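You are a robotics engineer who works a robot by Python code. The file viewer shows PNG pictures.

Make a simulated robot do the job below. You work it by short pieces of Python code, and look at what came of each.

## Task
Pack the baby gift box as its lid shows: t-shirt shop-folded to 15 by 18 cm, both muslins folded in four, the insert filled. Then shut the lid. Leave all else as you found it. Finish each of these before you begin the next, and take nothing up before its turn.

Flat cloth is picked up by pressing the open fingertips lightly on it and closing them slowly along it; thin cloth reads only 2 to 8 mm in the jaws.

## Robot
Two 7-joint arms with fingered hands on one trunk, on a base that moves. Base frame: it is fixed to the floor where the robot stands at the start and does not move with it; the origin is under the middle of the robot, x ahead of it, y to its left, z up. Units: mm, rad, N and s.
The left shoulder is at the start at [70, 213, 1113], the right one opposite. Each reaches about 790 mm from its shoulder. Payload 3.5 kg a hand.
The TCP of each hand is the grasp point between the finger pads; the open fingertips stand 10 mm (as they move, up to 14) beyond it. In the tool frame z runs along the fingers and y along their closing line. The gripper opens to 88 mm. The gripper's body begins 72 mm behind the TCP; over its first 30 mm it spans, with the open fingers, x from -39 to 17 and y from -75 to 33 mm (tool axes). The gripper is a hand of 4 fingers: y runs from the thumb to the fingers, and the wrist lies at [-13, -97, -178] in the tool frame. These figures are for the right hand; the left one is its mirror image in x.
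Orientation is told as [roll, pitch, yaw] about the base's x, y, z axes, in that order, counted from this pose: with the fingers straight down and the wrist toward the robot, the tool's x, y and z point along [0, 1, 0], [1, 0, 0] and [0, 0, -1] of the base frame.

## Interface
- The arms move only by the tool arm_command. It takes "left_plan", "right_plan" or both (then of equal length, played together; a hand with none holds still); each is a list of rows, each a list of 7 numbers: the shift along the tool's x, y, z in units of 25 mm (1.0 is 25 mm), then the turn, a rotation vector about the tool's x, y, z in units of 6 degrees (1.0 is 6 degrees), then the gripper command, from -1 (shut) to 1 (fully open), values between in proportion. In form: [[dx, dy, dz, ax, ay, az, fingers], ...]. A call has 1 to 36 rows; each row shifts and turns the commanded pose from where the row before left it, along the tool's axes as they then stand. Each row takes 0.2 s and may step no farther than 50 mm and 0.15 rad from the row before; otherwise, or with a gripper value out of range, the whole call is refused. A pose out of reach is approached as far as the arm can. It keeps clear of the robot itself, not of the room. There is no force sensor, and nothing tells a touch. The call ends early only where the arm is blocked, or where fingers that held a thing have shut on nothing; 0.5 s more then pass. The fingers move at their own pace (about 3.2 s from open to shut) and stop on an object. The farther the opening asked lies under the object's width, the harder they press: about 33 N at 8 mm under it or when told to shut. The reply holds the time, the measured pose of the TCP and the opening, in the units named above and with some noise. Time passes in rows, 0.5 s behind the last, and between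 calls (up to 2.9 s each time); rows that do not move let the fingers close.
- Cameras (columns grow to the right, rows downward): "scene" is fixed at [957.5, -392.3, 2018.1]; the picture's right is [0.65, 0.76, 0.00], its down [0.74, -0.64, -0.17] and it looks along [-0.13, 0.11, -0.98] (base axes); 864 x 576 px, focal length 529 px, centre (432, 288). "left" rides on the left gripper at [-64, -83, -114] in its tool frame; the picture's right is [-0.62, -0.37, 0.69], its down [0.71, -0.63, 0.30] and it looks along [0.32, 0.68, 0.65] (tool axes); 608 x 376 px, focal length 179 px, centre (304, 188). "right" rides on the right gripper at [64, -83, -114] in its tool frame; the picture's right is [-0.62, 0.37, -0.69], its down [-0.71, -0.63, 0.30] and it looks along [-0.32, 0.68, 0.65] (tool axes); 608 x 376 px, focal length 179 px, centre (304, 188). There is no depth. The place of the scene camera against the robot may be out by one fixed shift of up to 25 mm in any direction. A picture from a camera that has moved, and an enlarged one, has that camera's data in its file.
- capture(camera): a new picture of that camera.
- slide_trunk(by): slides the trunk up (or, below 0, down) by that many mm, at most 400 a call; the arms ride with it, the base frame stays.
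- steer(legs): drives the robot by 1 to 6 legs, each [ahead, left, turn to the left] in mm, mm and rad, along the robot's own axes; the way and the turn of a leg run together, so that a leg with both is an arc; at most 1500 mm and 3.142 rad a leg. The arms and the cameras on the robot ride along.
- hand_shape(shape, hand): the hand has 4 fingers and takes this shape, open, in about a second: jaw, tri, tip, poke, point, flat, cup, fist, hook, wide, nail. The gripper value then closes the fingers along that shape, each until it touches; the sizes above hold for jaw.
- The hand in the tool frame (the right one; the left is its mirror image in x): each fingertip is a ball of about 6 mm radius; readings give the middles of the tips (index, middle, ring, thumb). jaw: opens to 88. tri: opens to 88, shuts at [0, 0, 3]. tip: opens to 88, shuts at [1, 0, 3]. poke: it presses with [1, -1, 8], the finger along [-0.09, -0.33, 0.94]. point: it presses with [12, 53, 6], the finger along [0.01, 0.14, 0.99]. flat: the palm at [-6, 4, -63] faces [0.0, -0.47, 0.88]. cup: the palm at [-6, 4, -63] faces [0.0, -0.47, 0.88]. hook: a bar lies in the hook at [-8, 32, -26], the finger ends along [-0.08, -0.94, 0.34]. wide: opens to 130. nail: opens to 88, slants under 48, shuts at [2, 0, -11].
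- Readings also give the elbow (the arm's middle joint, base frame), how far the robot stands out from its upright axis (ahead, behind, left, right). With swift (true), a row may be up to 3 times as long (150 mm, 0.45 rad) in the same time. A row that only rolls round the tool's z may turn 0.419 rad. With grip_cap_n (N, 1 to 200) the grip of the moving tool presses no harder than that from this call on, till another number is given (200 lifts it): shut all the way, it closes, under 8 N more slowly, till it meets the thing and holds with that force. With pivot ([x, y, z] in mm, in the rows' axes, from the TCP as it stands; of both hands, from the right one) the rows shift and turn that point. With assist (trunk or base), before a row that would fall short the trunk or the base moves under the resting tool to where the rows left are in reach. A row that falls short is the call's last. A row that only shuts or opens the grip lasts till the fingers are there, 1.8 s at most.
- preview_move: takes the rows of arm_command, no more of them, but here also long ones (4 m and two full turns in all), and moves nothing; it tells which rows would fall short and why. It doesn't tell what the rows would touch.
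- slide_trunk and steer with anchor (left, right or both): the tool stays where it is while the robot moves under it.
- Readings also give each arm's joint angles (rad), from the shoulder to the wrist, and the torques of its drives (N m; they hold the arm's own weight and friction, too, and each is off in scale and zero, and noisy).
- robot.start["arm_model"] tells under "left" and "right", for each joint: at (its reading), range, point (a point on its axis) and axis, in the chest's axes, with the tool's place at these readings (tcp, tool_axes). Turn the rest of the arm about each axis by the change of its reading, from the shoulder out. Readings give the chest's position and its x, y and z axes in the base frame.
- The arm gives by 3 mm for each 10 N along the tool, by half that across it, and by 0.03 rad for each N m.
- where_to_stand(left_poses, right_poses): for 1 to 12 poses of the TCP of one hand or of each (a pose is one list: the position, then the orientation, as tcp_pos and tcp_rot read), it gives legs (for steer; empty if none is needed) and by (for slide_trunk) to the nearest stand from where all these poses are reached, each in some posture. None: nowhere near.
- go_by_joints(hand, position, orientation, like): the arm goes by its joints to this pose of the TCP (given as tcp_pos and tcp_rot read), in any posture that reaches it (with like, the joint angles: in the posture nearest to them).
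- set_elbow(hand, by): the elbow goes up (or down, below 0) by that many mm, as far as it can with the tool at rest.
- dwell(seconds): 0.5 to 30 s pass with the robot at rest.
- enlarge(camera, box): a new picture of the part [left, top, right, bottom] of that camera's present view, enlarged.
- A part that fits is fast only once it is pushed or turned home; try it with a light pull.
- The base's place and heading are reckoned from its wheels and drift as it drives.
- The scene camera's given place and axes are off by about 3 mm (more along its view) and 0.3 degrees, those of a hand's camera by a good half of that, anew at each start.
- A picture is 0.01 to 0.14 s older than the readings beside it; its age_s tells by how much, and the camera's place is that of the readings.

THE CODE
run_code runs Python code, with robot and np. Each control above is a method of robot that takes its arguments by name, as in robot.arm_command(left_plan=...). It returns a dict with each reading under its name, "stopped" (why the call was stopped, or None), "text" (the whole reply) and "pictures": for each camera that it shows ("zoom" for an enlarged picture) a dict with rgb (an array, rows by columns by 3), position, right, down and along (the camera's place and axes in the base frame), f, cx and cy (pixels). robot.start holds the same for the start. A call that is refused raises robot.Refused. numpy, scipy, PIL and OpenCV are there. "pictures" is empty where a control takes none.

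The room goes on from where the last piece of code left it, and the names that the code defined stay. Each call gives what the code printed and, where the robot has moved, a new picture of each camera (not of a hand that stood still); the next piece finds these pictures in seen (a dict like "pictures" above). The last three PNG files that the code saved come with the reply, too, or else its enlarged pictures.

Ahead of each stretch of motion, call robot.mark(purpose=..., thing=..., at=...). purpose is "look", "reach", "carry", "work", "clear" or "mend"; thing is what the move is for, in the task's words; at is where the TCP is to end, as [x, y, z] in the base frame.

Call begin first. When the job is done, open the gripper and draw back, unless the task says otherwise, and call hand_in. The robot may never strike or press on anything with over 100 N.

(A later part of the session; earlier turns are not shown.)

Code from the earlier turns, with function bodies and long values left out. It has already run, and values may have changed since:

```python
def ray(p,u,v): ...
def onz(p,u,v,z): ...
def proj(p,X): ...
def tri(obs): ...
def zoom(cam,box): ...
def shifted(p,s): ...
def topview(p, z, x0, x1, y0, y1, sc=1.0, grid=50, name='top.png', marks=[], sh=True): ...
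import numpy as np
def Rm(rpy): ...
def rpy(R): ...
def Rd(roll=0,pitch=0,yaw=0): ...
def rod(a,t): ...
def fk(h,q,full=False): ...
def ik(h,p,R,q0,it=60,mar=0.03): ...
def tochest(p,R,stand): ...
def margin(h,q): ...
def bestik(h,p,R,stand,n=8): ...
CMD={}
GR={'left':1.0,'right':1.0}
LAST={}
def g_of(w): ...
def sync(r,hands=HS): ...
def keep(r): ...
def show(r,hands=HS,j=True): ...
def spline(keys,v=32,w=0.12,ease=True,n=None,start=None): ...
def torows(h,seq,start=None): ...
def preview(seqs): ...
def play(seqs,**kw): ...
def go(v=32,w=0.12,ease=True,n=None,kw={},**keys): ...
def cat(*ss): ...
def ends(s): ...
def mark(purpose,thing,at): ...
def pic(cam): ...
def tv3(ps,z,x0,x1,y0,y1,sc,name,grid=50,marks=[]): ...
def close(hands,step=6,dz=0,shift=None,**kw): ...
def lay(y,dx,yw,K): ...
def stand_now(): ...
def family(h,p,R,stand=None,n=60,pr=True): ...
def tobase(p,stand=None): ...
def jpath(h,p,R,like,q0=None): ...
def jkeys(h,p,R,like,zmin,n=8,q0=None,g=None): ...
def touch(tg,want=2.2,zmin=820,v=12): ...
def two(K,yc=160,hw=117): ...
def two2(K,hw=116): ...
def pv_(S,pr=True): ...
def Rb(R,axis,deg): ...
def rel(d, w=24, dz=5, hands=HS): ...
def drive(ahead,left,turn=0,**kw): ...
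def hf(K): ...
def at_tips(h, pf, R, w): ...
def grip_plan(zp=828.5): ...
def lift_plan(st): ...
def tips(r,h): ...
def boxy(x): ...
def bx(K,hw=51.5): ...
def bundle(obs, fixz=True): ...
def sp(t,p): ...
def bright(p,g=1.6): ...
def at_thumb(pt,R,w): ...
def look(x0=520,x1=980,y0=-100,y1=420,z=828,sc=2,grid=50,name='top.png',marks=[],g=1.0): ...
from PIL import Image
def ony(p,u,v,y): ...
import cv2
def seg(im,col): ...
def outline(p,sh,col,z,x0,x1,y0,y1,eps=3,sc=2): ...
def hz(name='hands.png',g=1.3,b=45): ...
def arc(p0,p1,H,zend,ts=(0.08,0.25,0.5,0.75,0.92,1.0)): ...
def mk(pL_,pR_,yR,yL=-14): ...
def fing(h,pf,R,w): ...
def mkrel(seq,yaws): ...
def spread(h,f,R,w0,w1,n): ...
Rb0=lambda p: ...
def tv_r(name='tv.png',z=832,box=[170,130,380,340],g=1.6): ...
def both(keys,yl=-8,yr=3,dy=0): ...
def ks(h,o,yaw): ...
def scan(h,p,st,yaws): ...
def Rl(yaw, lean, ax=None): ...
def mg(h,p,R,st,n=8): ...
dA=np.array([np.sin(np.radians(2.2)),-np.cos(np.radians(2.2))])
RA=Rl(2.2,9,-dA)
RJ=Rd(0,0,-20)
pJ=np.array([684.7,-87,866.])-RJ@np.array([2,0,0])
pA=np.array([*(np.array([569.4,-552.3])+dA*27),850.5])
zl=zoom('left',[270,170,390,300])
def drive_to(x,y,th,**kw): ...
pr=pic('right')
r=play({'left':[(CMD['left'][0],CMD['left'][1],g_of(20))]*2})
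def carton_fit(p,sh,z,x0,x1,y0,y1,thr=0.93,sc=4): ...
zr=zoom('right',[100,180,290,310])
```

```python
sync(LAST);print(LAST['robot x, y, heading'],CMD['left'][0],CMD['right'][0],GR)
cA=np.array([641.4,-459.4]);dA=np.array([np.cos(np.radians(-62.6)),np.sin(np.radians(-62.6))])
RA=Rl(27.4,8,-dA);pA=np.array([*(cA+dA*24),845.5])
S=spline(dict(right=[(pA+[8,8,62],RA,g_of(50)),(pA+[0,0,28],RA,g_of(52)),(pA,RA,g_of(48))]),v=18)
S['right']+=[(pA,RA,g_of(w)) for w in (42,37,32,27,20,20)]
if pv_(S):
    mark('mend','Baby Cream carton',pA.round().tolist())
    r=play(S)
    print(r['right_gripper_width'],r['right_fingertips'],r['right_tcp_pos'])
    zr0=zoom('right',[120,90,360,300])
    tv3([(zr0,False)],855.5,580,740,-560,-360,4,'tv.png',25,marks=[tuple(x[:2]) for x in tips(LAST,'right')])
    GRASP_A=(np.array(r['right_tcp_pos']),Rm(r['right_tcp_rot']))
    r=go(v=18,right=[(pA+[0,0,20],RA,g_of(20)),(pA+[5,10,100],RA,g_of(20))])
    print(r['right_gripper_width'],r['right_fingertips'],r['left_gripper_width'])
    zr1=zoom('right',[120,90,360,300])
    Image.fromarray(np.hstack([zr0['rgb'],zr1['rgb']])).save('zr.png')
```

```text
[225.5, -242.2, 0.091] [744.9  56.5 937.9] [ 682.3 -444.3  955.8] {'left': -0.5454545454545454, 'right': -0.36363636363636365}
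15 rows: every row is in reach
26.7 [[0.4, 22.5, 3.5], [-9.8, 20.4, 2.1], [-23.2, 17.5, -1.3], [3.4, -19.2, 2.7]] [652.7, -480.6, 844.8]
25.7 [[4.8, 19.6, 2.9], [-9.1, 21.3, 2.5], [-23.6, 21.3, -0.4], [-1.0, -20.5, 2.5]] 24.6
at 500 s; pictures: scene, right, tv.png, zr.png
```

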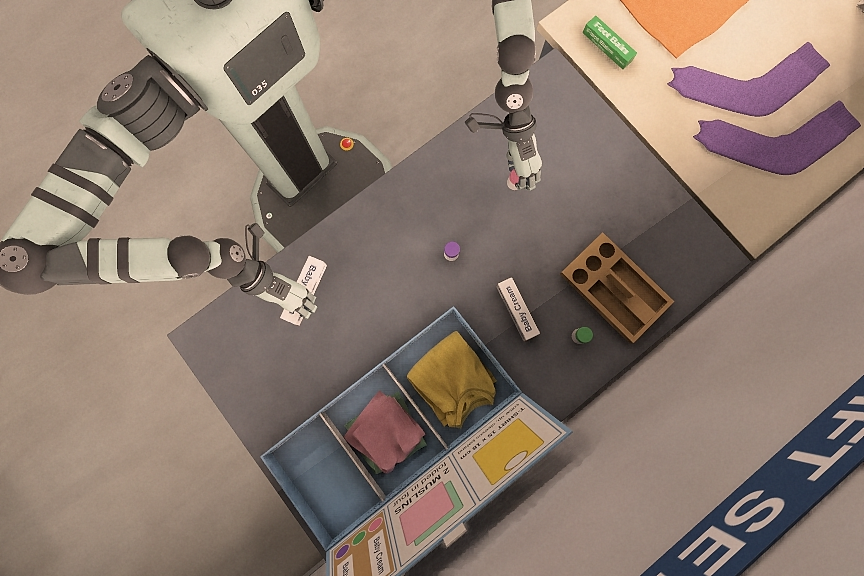

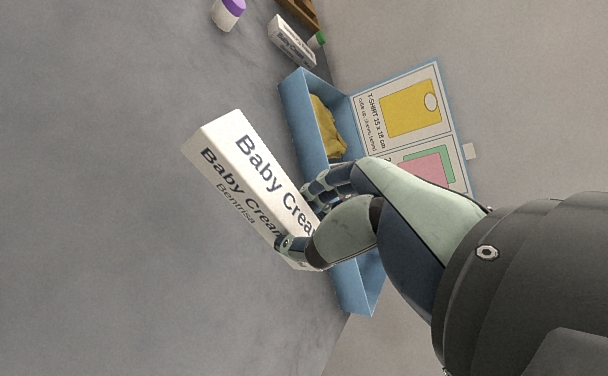

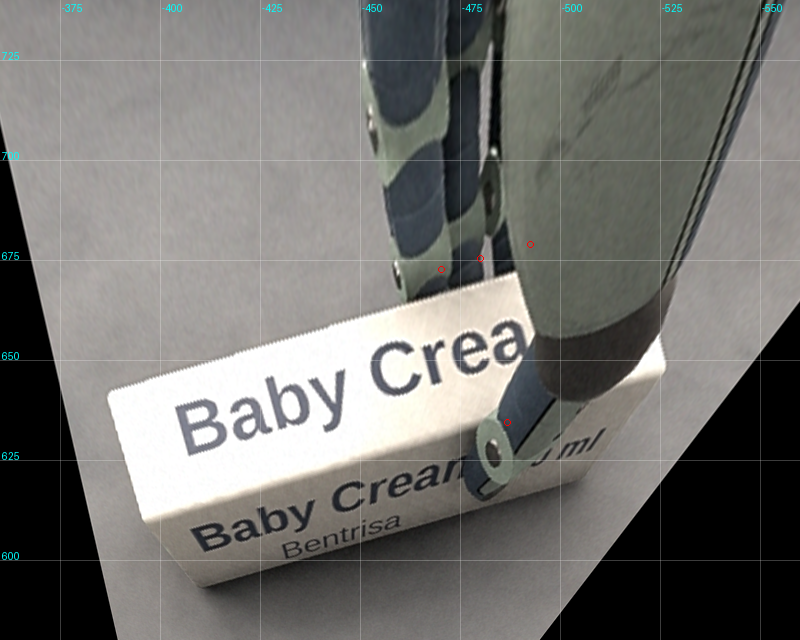

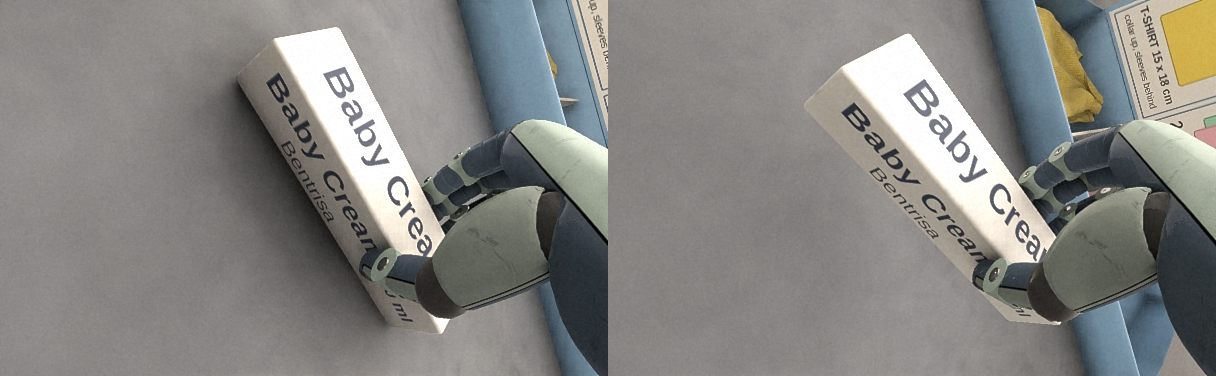

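```python
ims=[]
for i in range(4):
    r=keep(robot.dwell(seconds=0.5));print(r['right_gripper_width'],r['right_fingertips'],r['left_gripper_width'])
    ims.append(zoom('right',[120,90,360,300])['rgb'])
Image.fromarray(np.vstack([np.hstack(ims[:2]),np.hstack(ims[2:])])).save('zr.png')
```

```text
25.4 [[6.4, 20.1, 3.1], [-9.1, 21.3, 2.5], [-23.6, 21.4, 1.3], [-1.0, -20.5, 2.5]] 24.6
25.4 [[6.4, 20.1, 3.1], [-9.1, 21.3, 2.5], [-23.6, 21.4, 1.3], [-1.0, -20.5, 2.5]] 24.6
25.6 [[6.4, 20.1, 3.1], [-7.8, 20.6, 2.7], [-22.8, 19.6, -0.3], [0.6, -21.0, 2.3]] 24.6
25.6 [[6.4, 20.1, 3.1], [-7.8, 20.6, 2.7], [-22.8, 19.6, -0.3], [0.6, -21.0, 2.3]] 24.6
at 502 s; pictures: scene, zr.png
```

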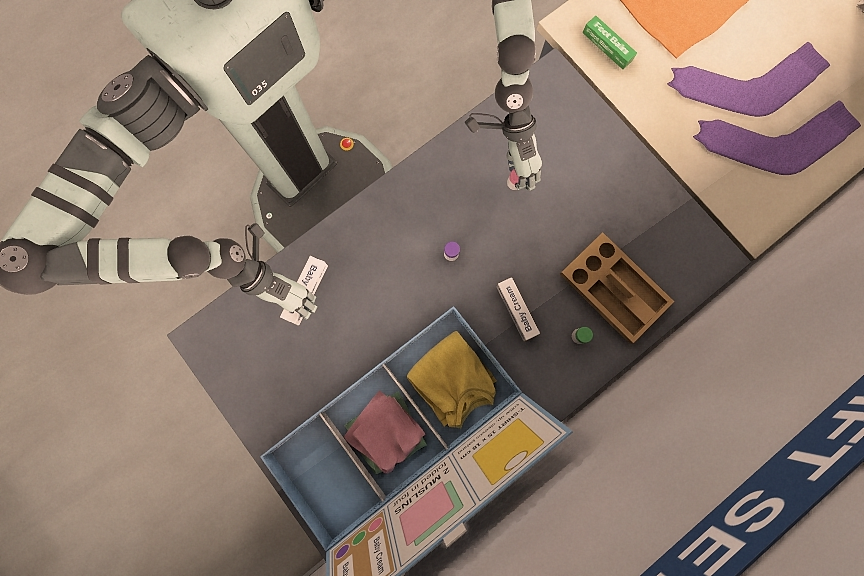

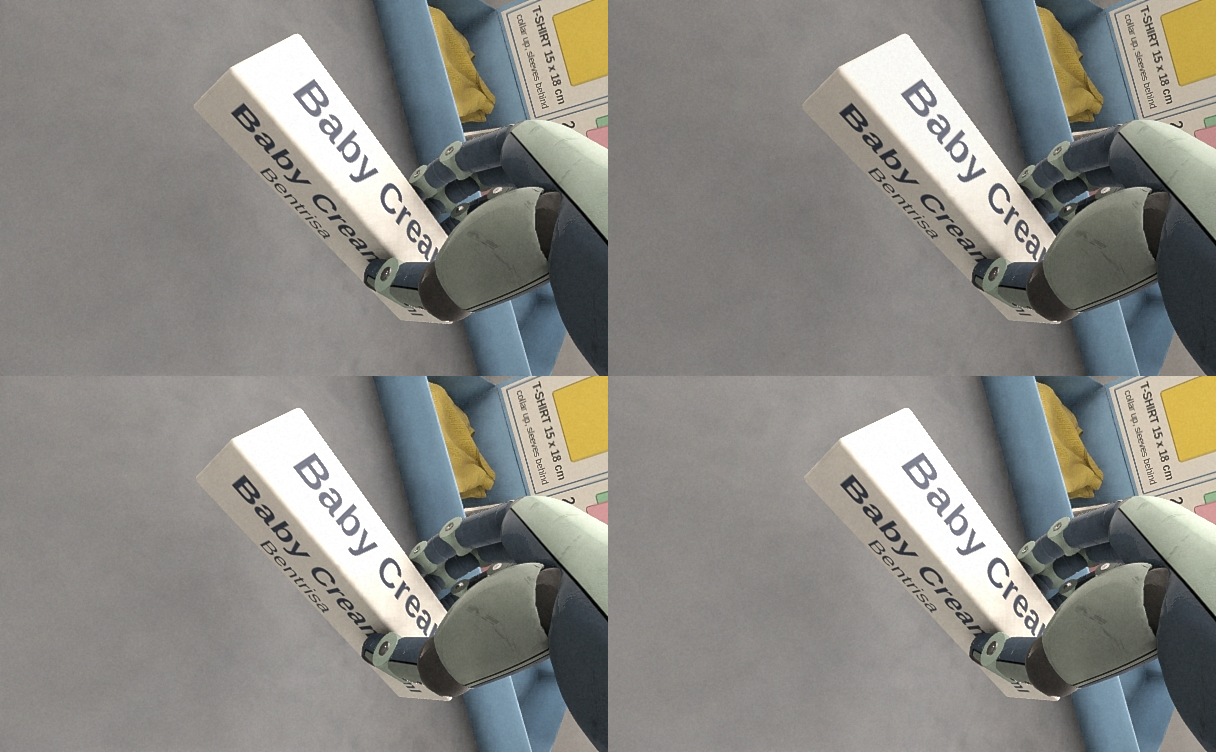

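```python
mark('carry','Baby Cream carton and pink jar',[1130,45,855])
r=drive_to(462,48,0.35)
print(r['right_fingertips'])
pl=pic('left');pr=pic('right')
tv3([(pr,False),(pic('scene'),True)],841.5,900,1220,-180,180,2.2,'tv.png',25)
zr1=zoom('right',[120,90,360,300]);Image.fromarray(zr1['rgb']).resize((1216,752),Image.LANCZOS).save('zr.png')
```

```text
leg 295 232 0.259
t 505.0 stopped None base [467.6, 48.0, 0.351] chest z 1210.0
  left [891.3 465.2 937.5] [0.4 0.5 0. ] w 23.9 err [0. 0. 0.] 0.0
  right [942.8 -66.9 944.9] [-7.9  0.1 42.3] w 25.5 err [0. 0. 0.] 0.0
[[4.6, 21.1, 3.6], [-10.0, 20.6, 2.2], [-22.8, 19.6, -0.3], [0.6, -20.0, 2.1]]
at 505 s; pictures: scene, right, left, tv.png, zr.png
```

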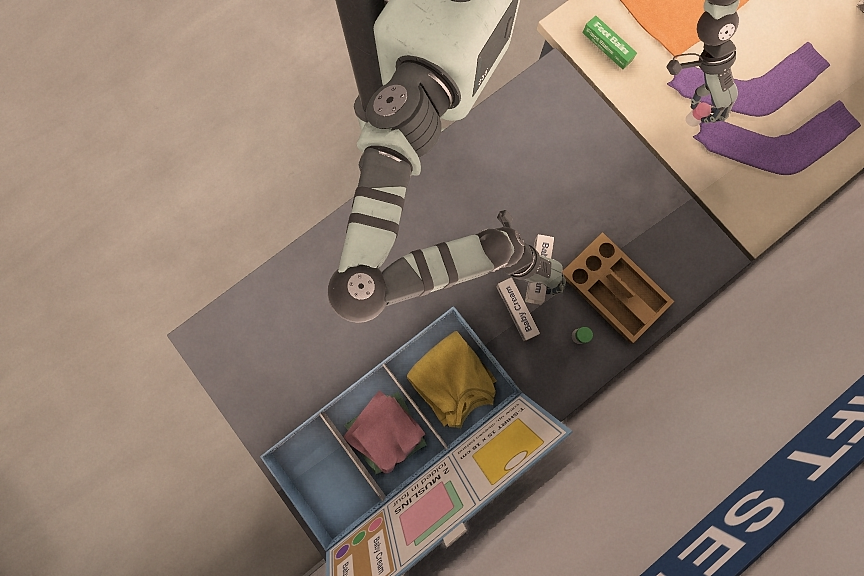

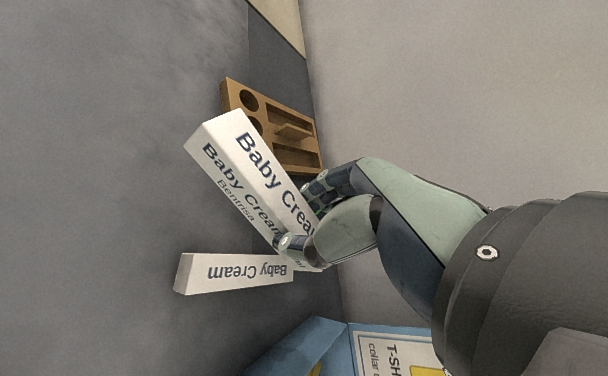

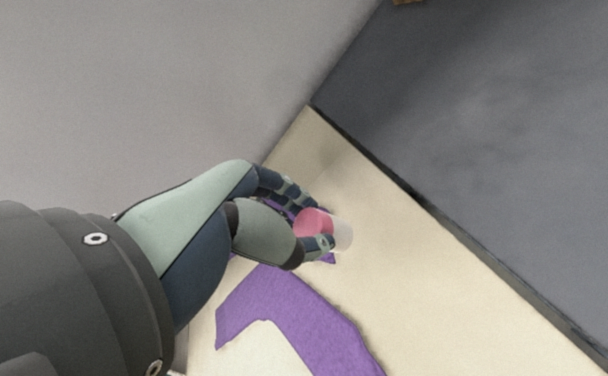

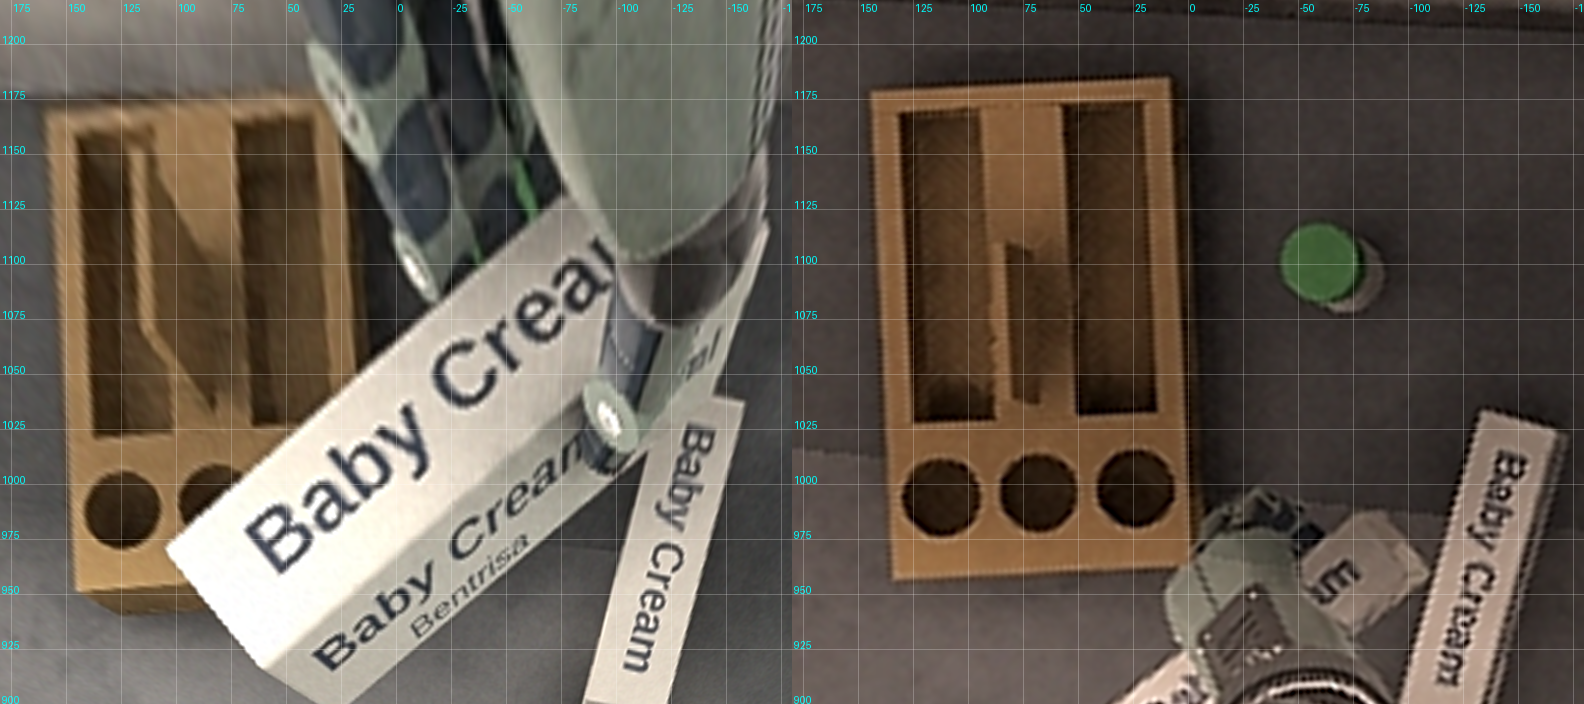

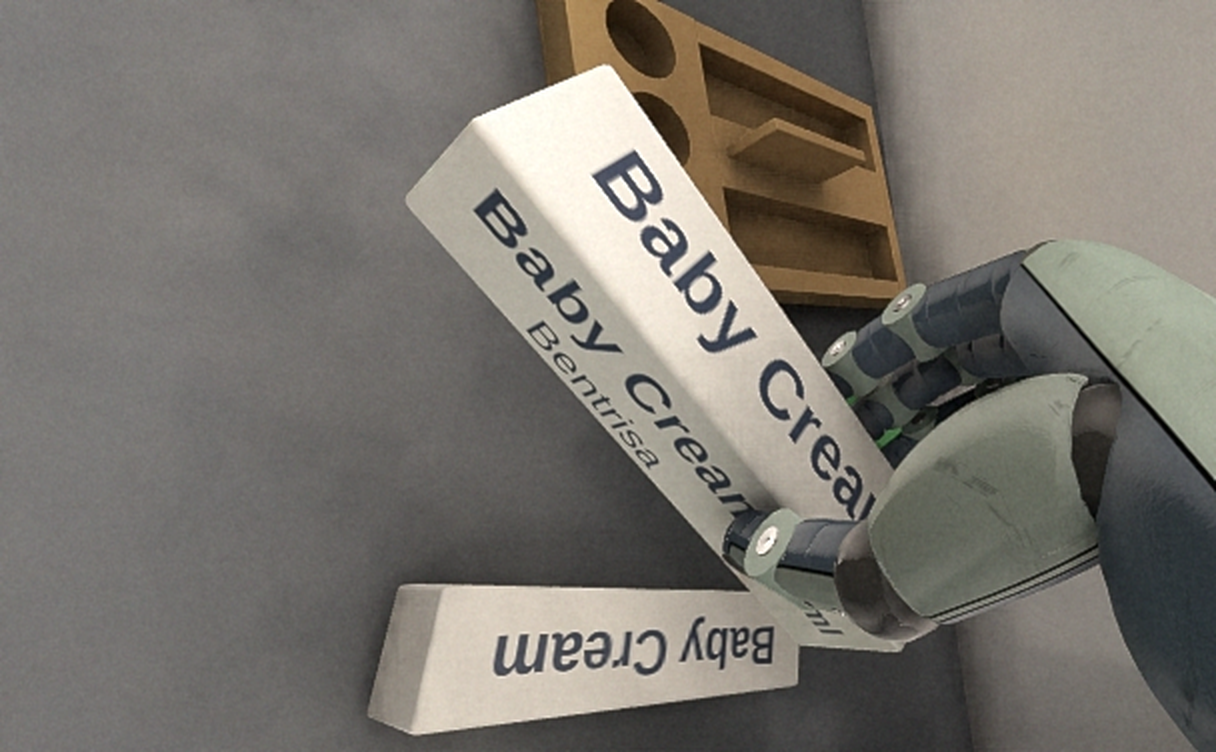

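```python
from scipy.optimize import least_squares
from scipy.spatial.transform import Rotation as Rot
CL,CW=138.8,34.0
def cpt(a,b,c): return np.array([a*CL/2,b*CW/2,c*CW/2])   # a:+m end, b:+left of B->m, c:+top
def fit_carton(p,pts,lines,c0,yaw0,sc=2):
    def res(x):
        R=Rot.from_rotvec(x[3:]).as_matrix()@rod(np.array([0,0,1.]),np.radians(yaw0));o=[]
        for k,uv in pts: o+=list(proj(p,x[:3]+R@cpt(*k))-np.array(uv)/sc)
        for (b,c),uv in lines:
            A,B=proj(p,x[:3]+R@cpt(-1,b,c)),proj(p,x[:3]+R@cpt(1,b,c));n=(B-A)/np.linalg.norm(B-A);d=np.array(uv)/sc-A;o.append(2*(n[0]*d[1]-n[1]*d[0]))
        return o
    s=least_squares(res,[*c0,0,0,0]);R=Rot.from_rotvec(s.x[3:]).as_matrix()@rod(np.array([0,0,1.]),np.radians(yaw0))
    print('res',np.round(s.fun,1));return s.x[:3],R
pt,Rt=np.array(LAST['right_tcp_pos']),Rm(LAST['right_tcp_rot'])
c,Rc=fit_carton(zr1,[((-1,1,1),(611,62)),((-1,-1,1),(473,116)),((-1,-1,-1),(403,198)),((1,-1,-1),(801,646))],[((1,1),(893,470)),((1,1),(750,262)),((-1,-1),(725,555)),((-1,-1),(560,370)),((-1,1),(790,503))],pt+[-16,18,-7],-47.7)
print(c,np.degrees(Rot.from_matrix(Rc).as_euler('xyz')).round(1))
INH=(Rt.T@(c-pt),Rt.T@Rc);print(INH[0].round(1))
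def hand_for(c,yaw,INH,tilt=(0,0)):
    Rc=Rot.from_euler('xyz',[tilt[0],tilt[1],yaw],degrees=True).as_matrix();R=Rc@INH[1].T;return np.array(c,float)-R@INH[0],R
p,R=hand_for((1095,126,841.5),2.4,INH);print(p,rpy(R))
```

```text
res [-0.9  0.5  1.6 -0.9  1.4  0.2 -1.1 -2.3  3.4  0.  -2.1 -1.5 -1. ]
[928.35 -46.14 933.77] [ -1.3  -3.5 -51.5]
[26.4  3.3  7.6]
[1120.93  125.24  851.04] [-0.08 -0.02  1.68]
at 505 s; pictures: none, as the robot has not moved
```

```python
p,R=hand_for((1094,124,841.5),2.4,INH,tilt=(-0.6,-1))
S=spline(dict(right=[((1050,50,950),Rl(72,7,(-0.95,0.3)),g_of(20)),(p+[-4,-2,72],R,g_of(20)),(p+[0,0,42],R,g_of(20))],left=[((915,380,935),Rd(0,0,-6),g_of(20)),((935,300,930),Rd(0,0,-10),g_of(20))]),v=24)
if pv_(S):
    mark('carry','Baby Cream carton',p.round().tolist())
    r=play(S)
    print(r['right_joint angles'],r['right_gripper_width'],r['left_gripper_width'])
    zr=zoom('right',[140,80,360,300]);Image.fromarray(bright(zr,1.15)['rgb']).resize((1216,752),Image.LANCZOS).save('zr.png')
    pl=pic('left');Image.fromarray(bright(pl,1.3)['rgb']).resize((1216,752),Image.LANCZOS).save('zl.png')
```

```text
Traceback (most recent call last):
  File "code204", line 2, in <module>
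    S=spline(dict(right=[((1050,50,950),Rl(72,7,(-0.95,0.3)),g_of(20)),(p+[-4,-2,72],R,g_of(20)),(p+[0,0,42],R,g_of(20))],left=[((915,380,935),Rd(0,0,-6),g_of(20)),((935,300,930),Rd(0,0,-10),g_of(20))]),v=24)
ValueError: operands could not be broadcast together with shapes (3,) (2,)
at 505 s; pictures: none, as the robot has not moved
```

```python
import traceback
try:
    print(p,R.shape,Rl(72,7,(-0.95,0.3)).shape,CMD['right'][0],CMD['left'][0])
    S=spline(dict(right=[(p+[0,0,42],R,g_of(20))]),v=24)
except Exception: traceback.print_exc()
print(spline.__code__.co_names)
```

```text
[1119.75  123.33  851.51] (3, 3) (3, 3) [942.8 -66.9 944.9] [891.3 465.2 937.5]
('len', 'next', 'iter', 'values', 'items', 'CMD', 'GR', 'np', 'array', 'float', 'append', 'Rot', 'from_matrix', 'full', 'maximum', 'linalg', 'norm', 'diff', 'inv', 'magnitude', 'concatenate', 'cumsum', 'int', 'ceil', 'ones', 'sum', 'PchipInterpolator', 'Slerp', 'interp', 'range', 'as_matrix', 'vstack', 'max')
at 505 s; pictures: none, as the robot has not moved
```

```python
S=spline(dict(right=[((1050,50,950),Rl(72,7,(-0.95,0.3)),g_of(20)),(p+[-4,-2,72],R,g_of(20)),(p+[0,0,42],R,g_of(20))],left=[((915,380,935),Rd(0,0,-6),g_of(20)),((930,320,931),Rd(0,0,-9),g_of(20)),((935,300,930),Rd(0,0,-10),g_of(20))]),v=24)
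if pv_(S):
    mark('carry','Baby Cream carton',p.round().tolist())
    r=play(S)
    print(r['right_joint angles'],r['right_gripper_width'],r['left_gripper_width'])
    zr=zoom('right',[140,80,360,300]);Image.fromarray(bright(zr,1.15)['rgb']).resize((1216,752),Image.LANCZOS).save('zr.png')
    pl=pic('left');Image.fromarray(bright(pl,1.3)['rgb']).resize((1216,752),Image.LANCZOS).save('zl.png')
```

```text
14 rows: every row is in reach
[1.609, 0.38, 0.916, 0.846, 0.349, -0.723, -1.946] 25.5 24.1
at 509 s; pictures: scene, right, left, zr.png, zl.png
```

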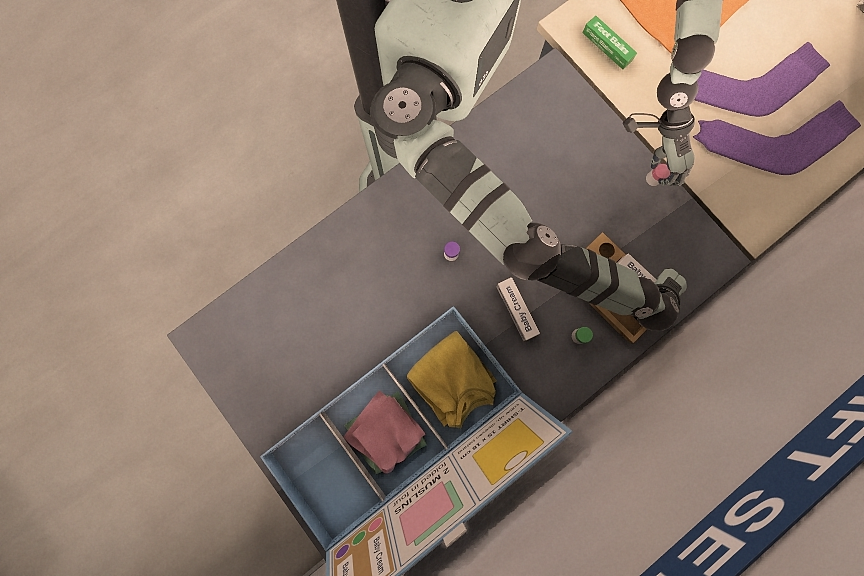

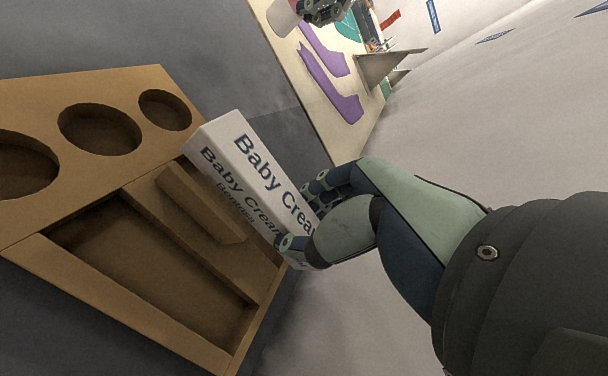

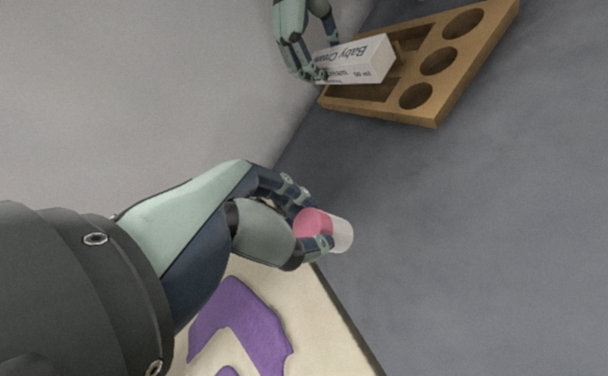

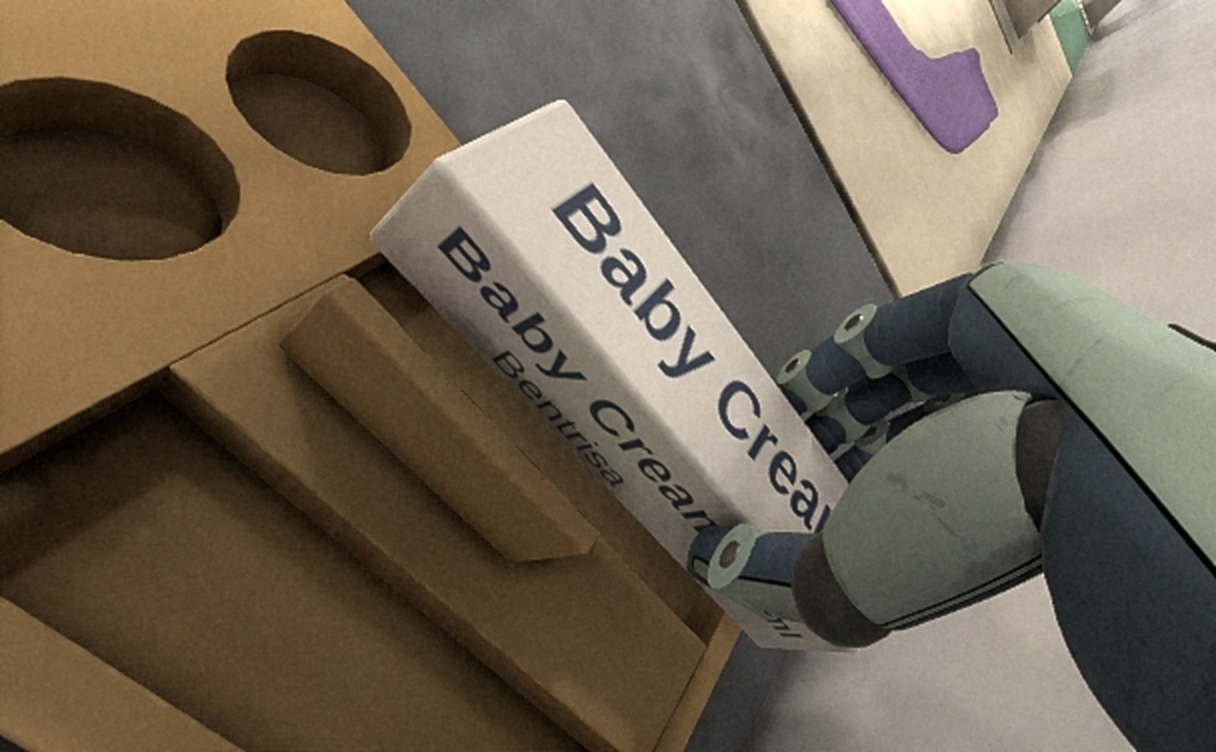

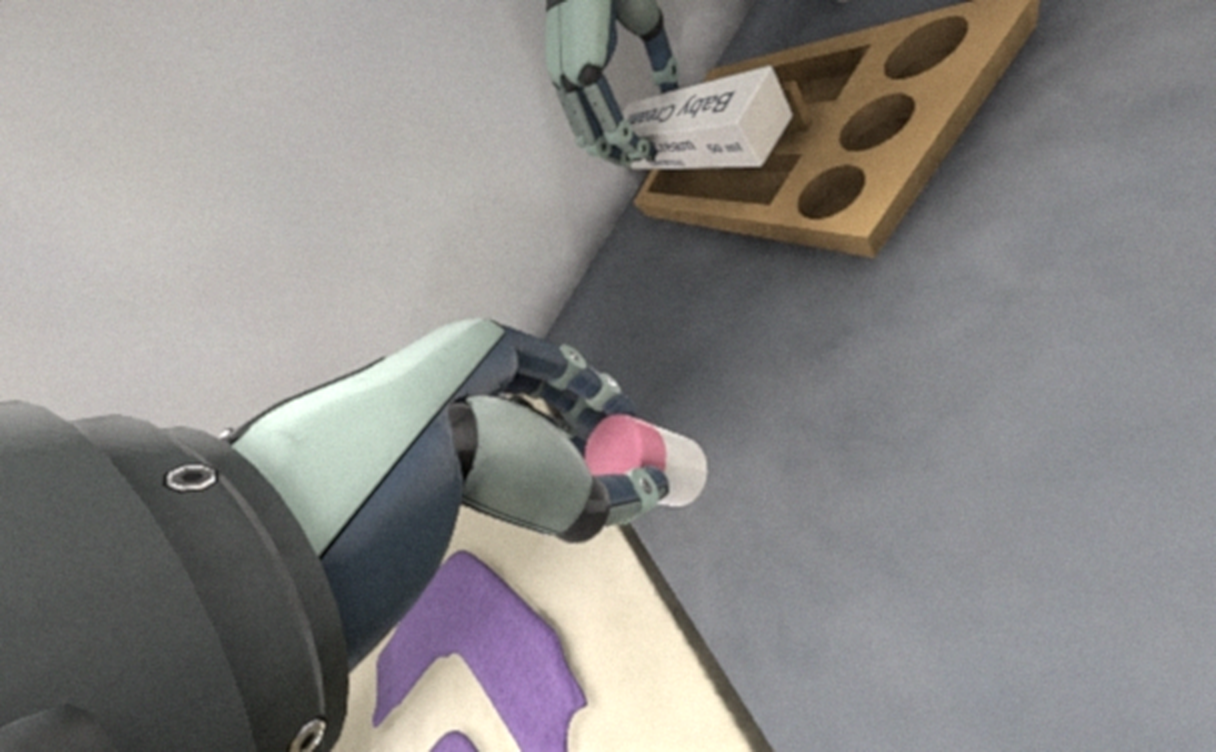

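```python
import inspect
pr=pic('right');pl=pic('left')
Image.fromarray(pr['rgb']).resize((1216,752),Image.LANCZOS).save('r.png')
Image.fromarray(pl['rgb']).resize((1216,752),Image.LANCZOS).save('l.png')
zr=zoom('right',[140,80,360,300]);print(zr['rgb'].shape,zr['f'],zr['cx'],zr['cy'])
Image.fromarray(zr['rgb']).save('zr.png')
print(pr['position'],pl['position'])
```

```text
(376, 608, 3) 305.6 396.3 184.6
[1054.    30.3  999. ] [ 841.7  252.2 1044. ]
at 509 s; pictures: r.png, l.png, zr.png
```

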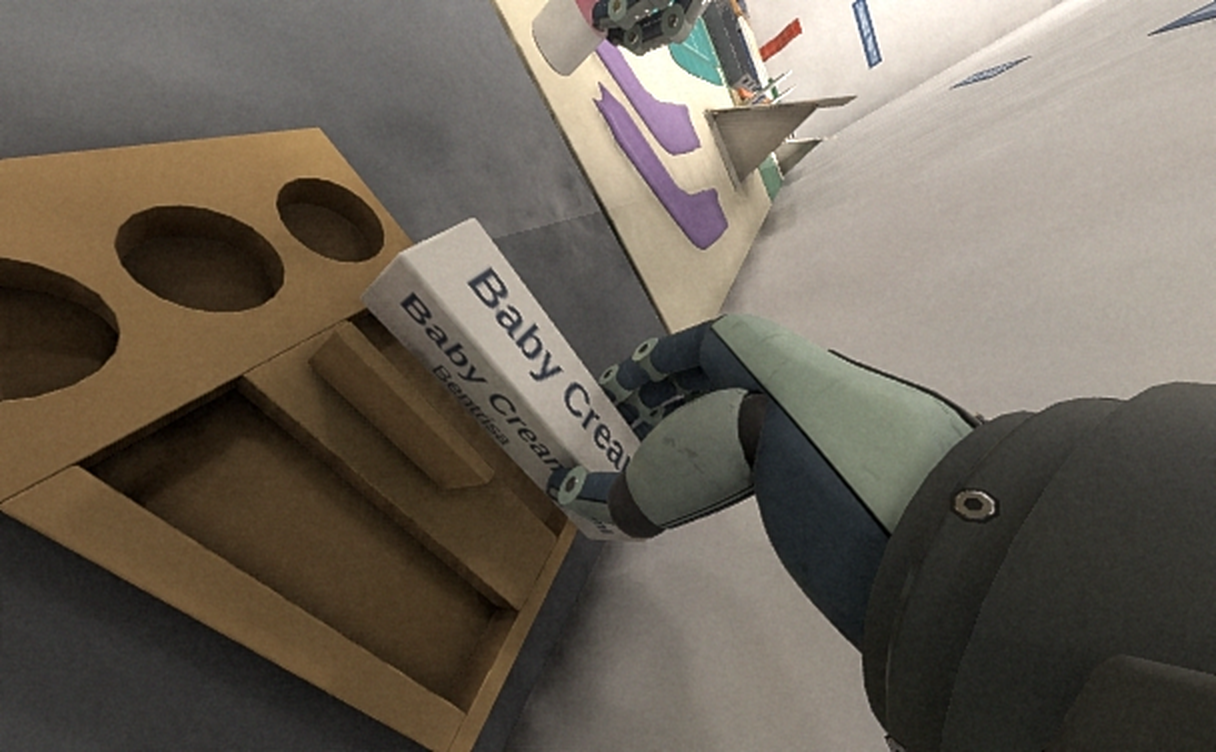

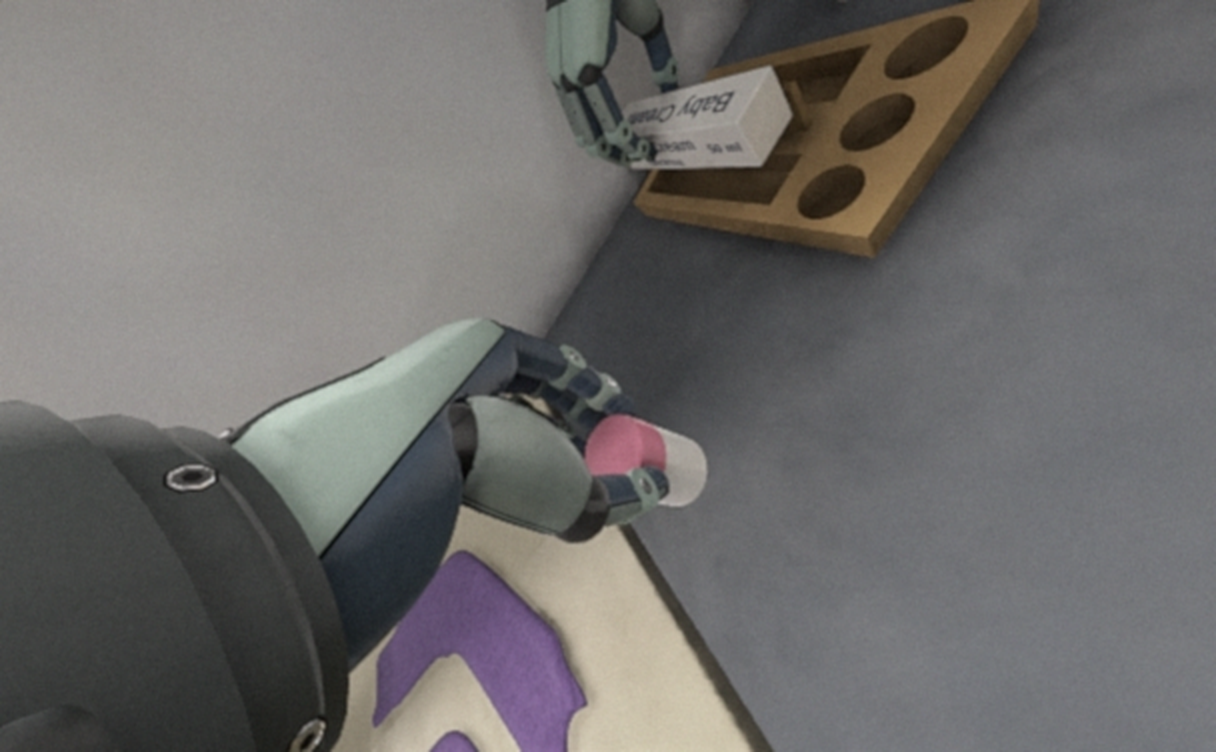

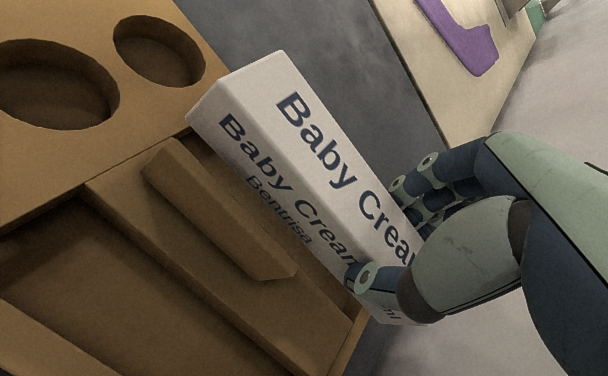

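```python
def zsave(cam,box,name,sc=2,g=1.0):
    z=zoom(cam,box);im=Image.fromarray(bright(z,g)['rgb']);im=im.resize((im.width*sc,im.height*sc),Image.LANCZOS);im.save(name);return z
z1=zsave('right',[150,95,270,185],'z1.png',g=1.2)
z2=zsave('right',[230,215,350,320],'z2.png',g=1.4)
topview(bright(pr,1.3),841.5,930,1210,-20,180,4,grid=20,name='t.png',sh=False)
print(z1['rgb'].shape,z2['rgb'].shape)
```

```text
(376, 608, 3) (376, 608, 3)
at 509 s; pictures: z1.png, z2.png, t.png
```

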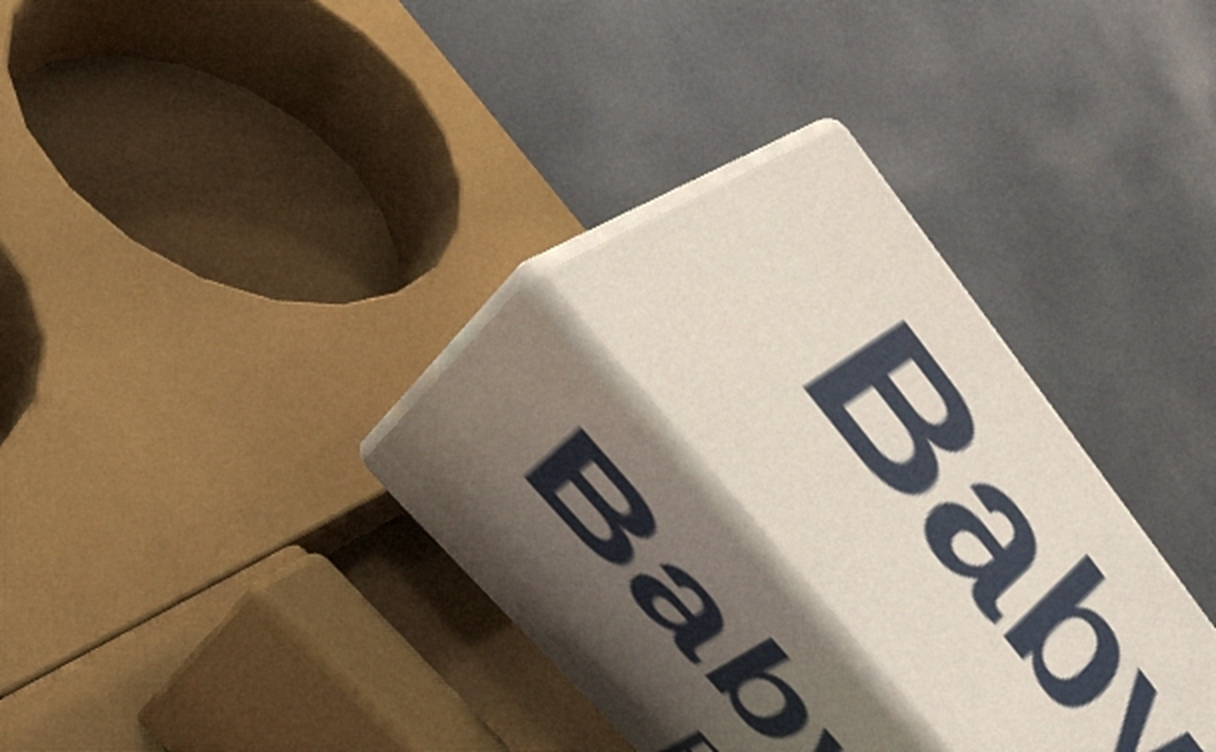

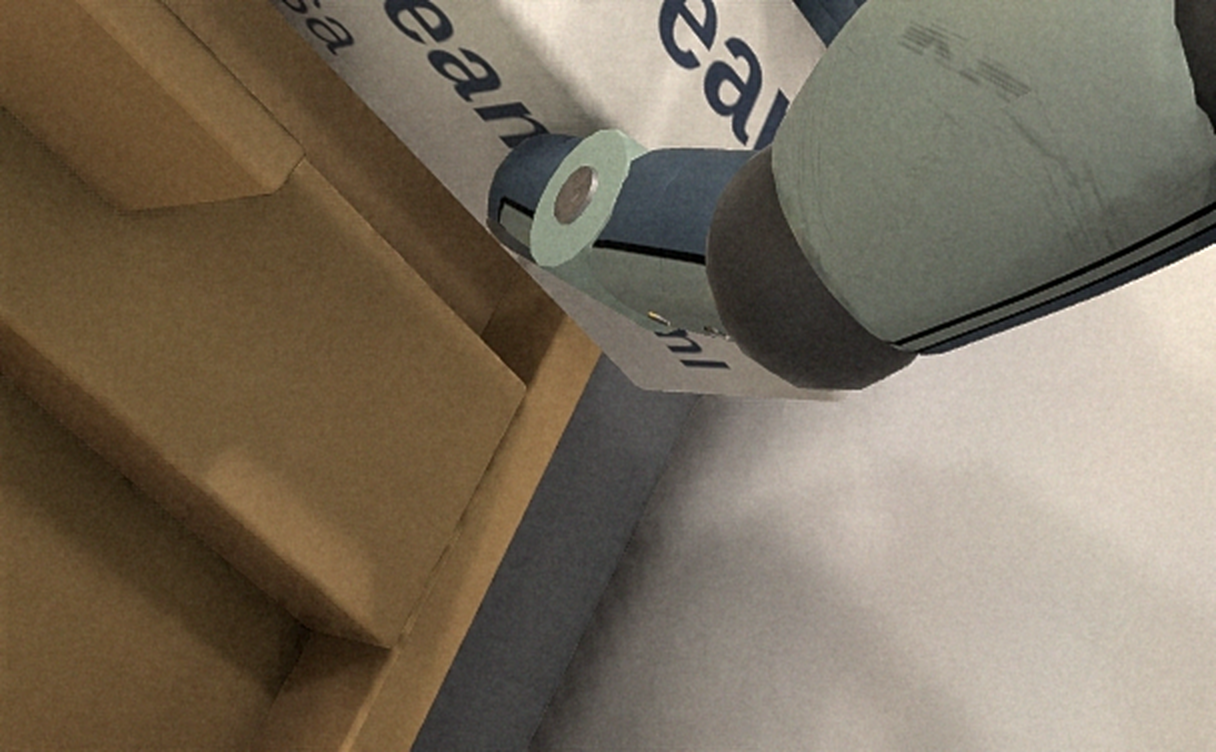

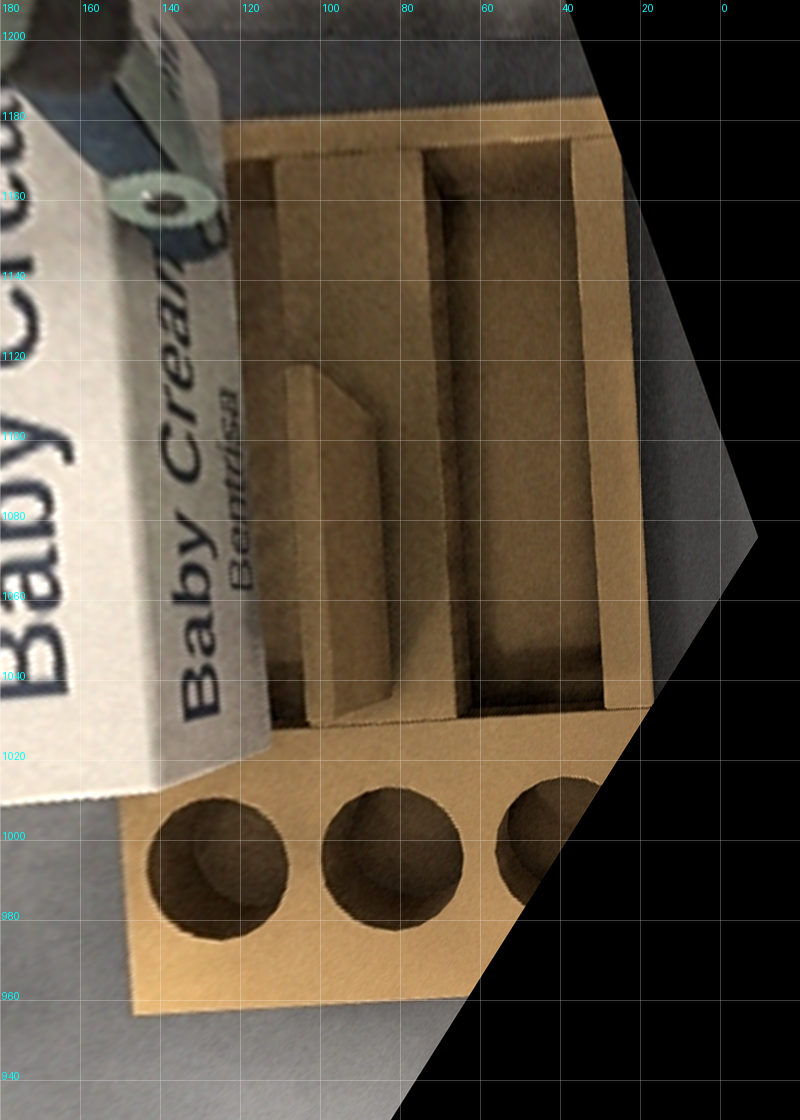

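```python
def fit_c2(pts,lines,c0,yaw0,sc=2,L=None):
    def res(x):
        R=Rot.from_rotvec(x[3:]).as_matrix()@rod(np.array([0,0,1.]),np.radians(yaw0));o=[]
        for p_,k,uv in pts: o+=list((proj(p_,x[:3]+R@cpt(*k))-np.array(uv)/sc)*179/p_['f'])
        for p_,k0,k1,uv in lines:
            A,B=proj(p_,x[:3]+R@cpt(*k0)),proj(p_,x[:3]+R@cpt(*k1));n=(B-A)/np.linalg.norm(B-A);d=np.array(uv)/sc-A;o.append((n[0]*d[1]-n[1]*d[0])*179/p_['f'])
        return o
    s=least_squares(res,[*c0,0,0,0]);R=Rot.from_rotvec(s.x[3:]).as_matrix()@rod(np.array([0,0,1.]),np.radians(yaw0))
    print('res',np.round(s.fun,2));print('c',s.x[:3].round(1),'rpy',Rot.from_matrix(R).as_euler('xyz',degrees=True).round(2));return s.x[:3],R
print(CL,CW)
c,Rc=fit_c2([(z1,(-1,1,1),(839,112)),(z1,(-1,-1,1),(523,263)),(z1,(-1,-1,-1),(355,453)),(z2,(1,-1,-1),(642,390))],
  [(z1,(-1,1,1),(1,1,1),(1216,624)),(z1,(-1,-1,-1),(1,-1,-1),(637,752)),(z2,(-1,-1,-1),(1,-1,-1),(272,0)),(z2,(1,-1,-1),(1,-1,1),(830,401)),(z1,(-1,-1,1),(1,-1,1),(945,752))],(1094,124,883),2.4)
for k in [(-1,-1,-1),(1,-1,-1),(-1,1,-1),(1,1,-1)]: print(k,(c+Rc@cpt(*k)).round(1))
print('slot near right',onz(z1,298/2,544/2,841.5),'far right',onz(z2,526/2,386/2,841.5),'right slot far-left',onz(z2,391/2,648/2,841.5))
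z3=zsave('left',[300,10,460,120],'z3.png',g=1.2)
a=look(940,1220,-30,200,z=841.5,sc=4,grid=20,g=1.3)
```

```text
138.8 34.0
res [ 0.18  0.11 -0.09 -0.07 -0.05  0.05  0.03  0.11  0.22  0.28 -0.38  0.27 -0.2 ]
c [1096.1  120.8  885.4] rpy [-0.06 -0.34  4.58]
(-1, -1, -1) [1028.3   98.3  868. ]
(1, -1, -1) [1166.7  109.4  868.9]
(-1, 1, -1) [1025.6  132.2  868. ]
(1, 1, -1) [1164.   143.3  868.8]
slot near right [1028.46  102.19  841.5 ] far right [1169.77  111.44  841.5 ] right slot far-left [1172.38   74.81  841.5 ]
at 509 s; pictures: z3.png, top.png
```

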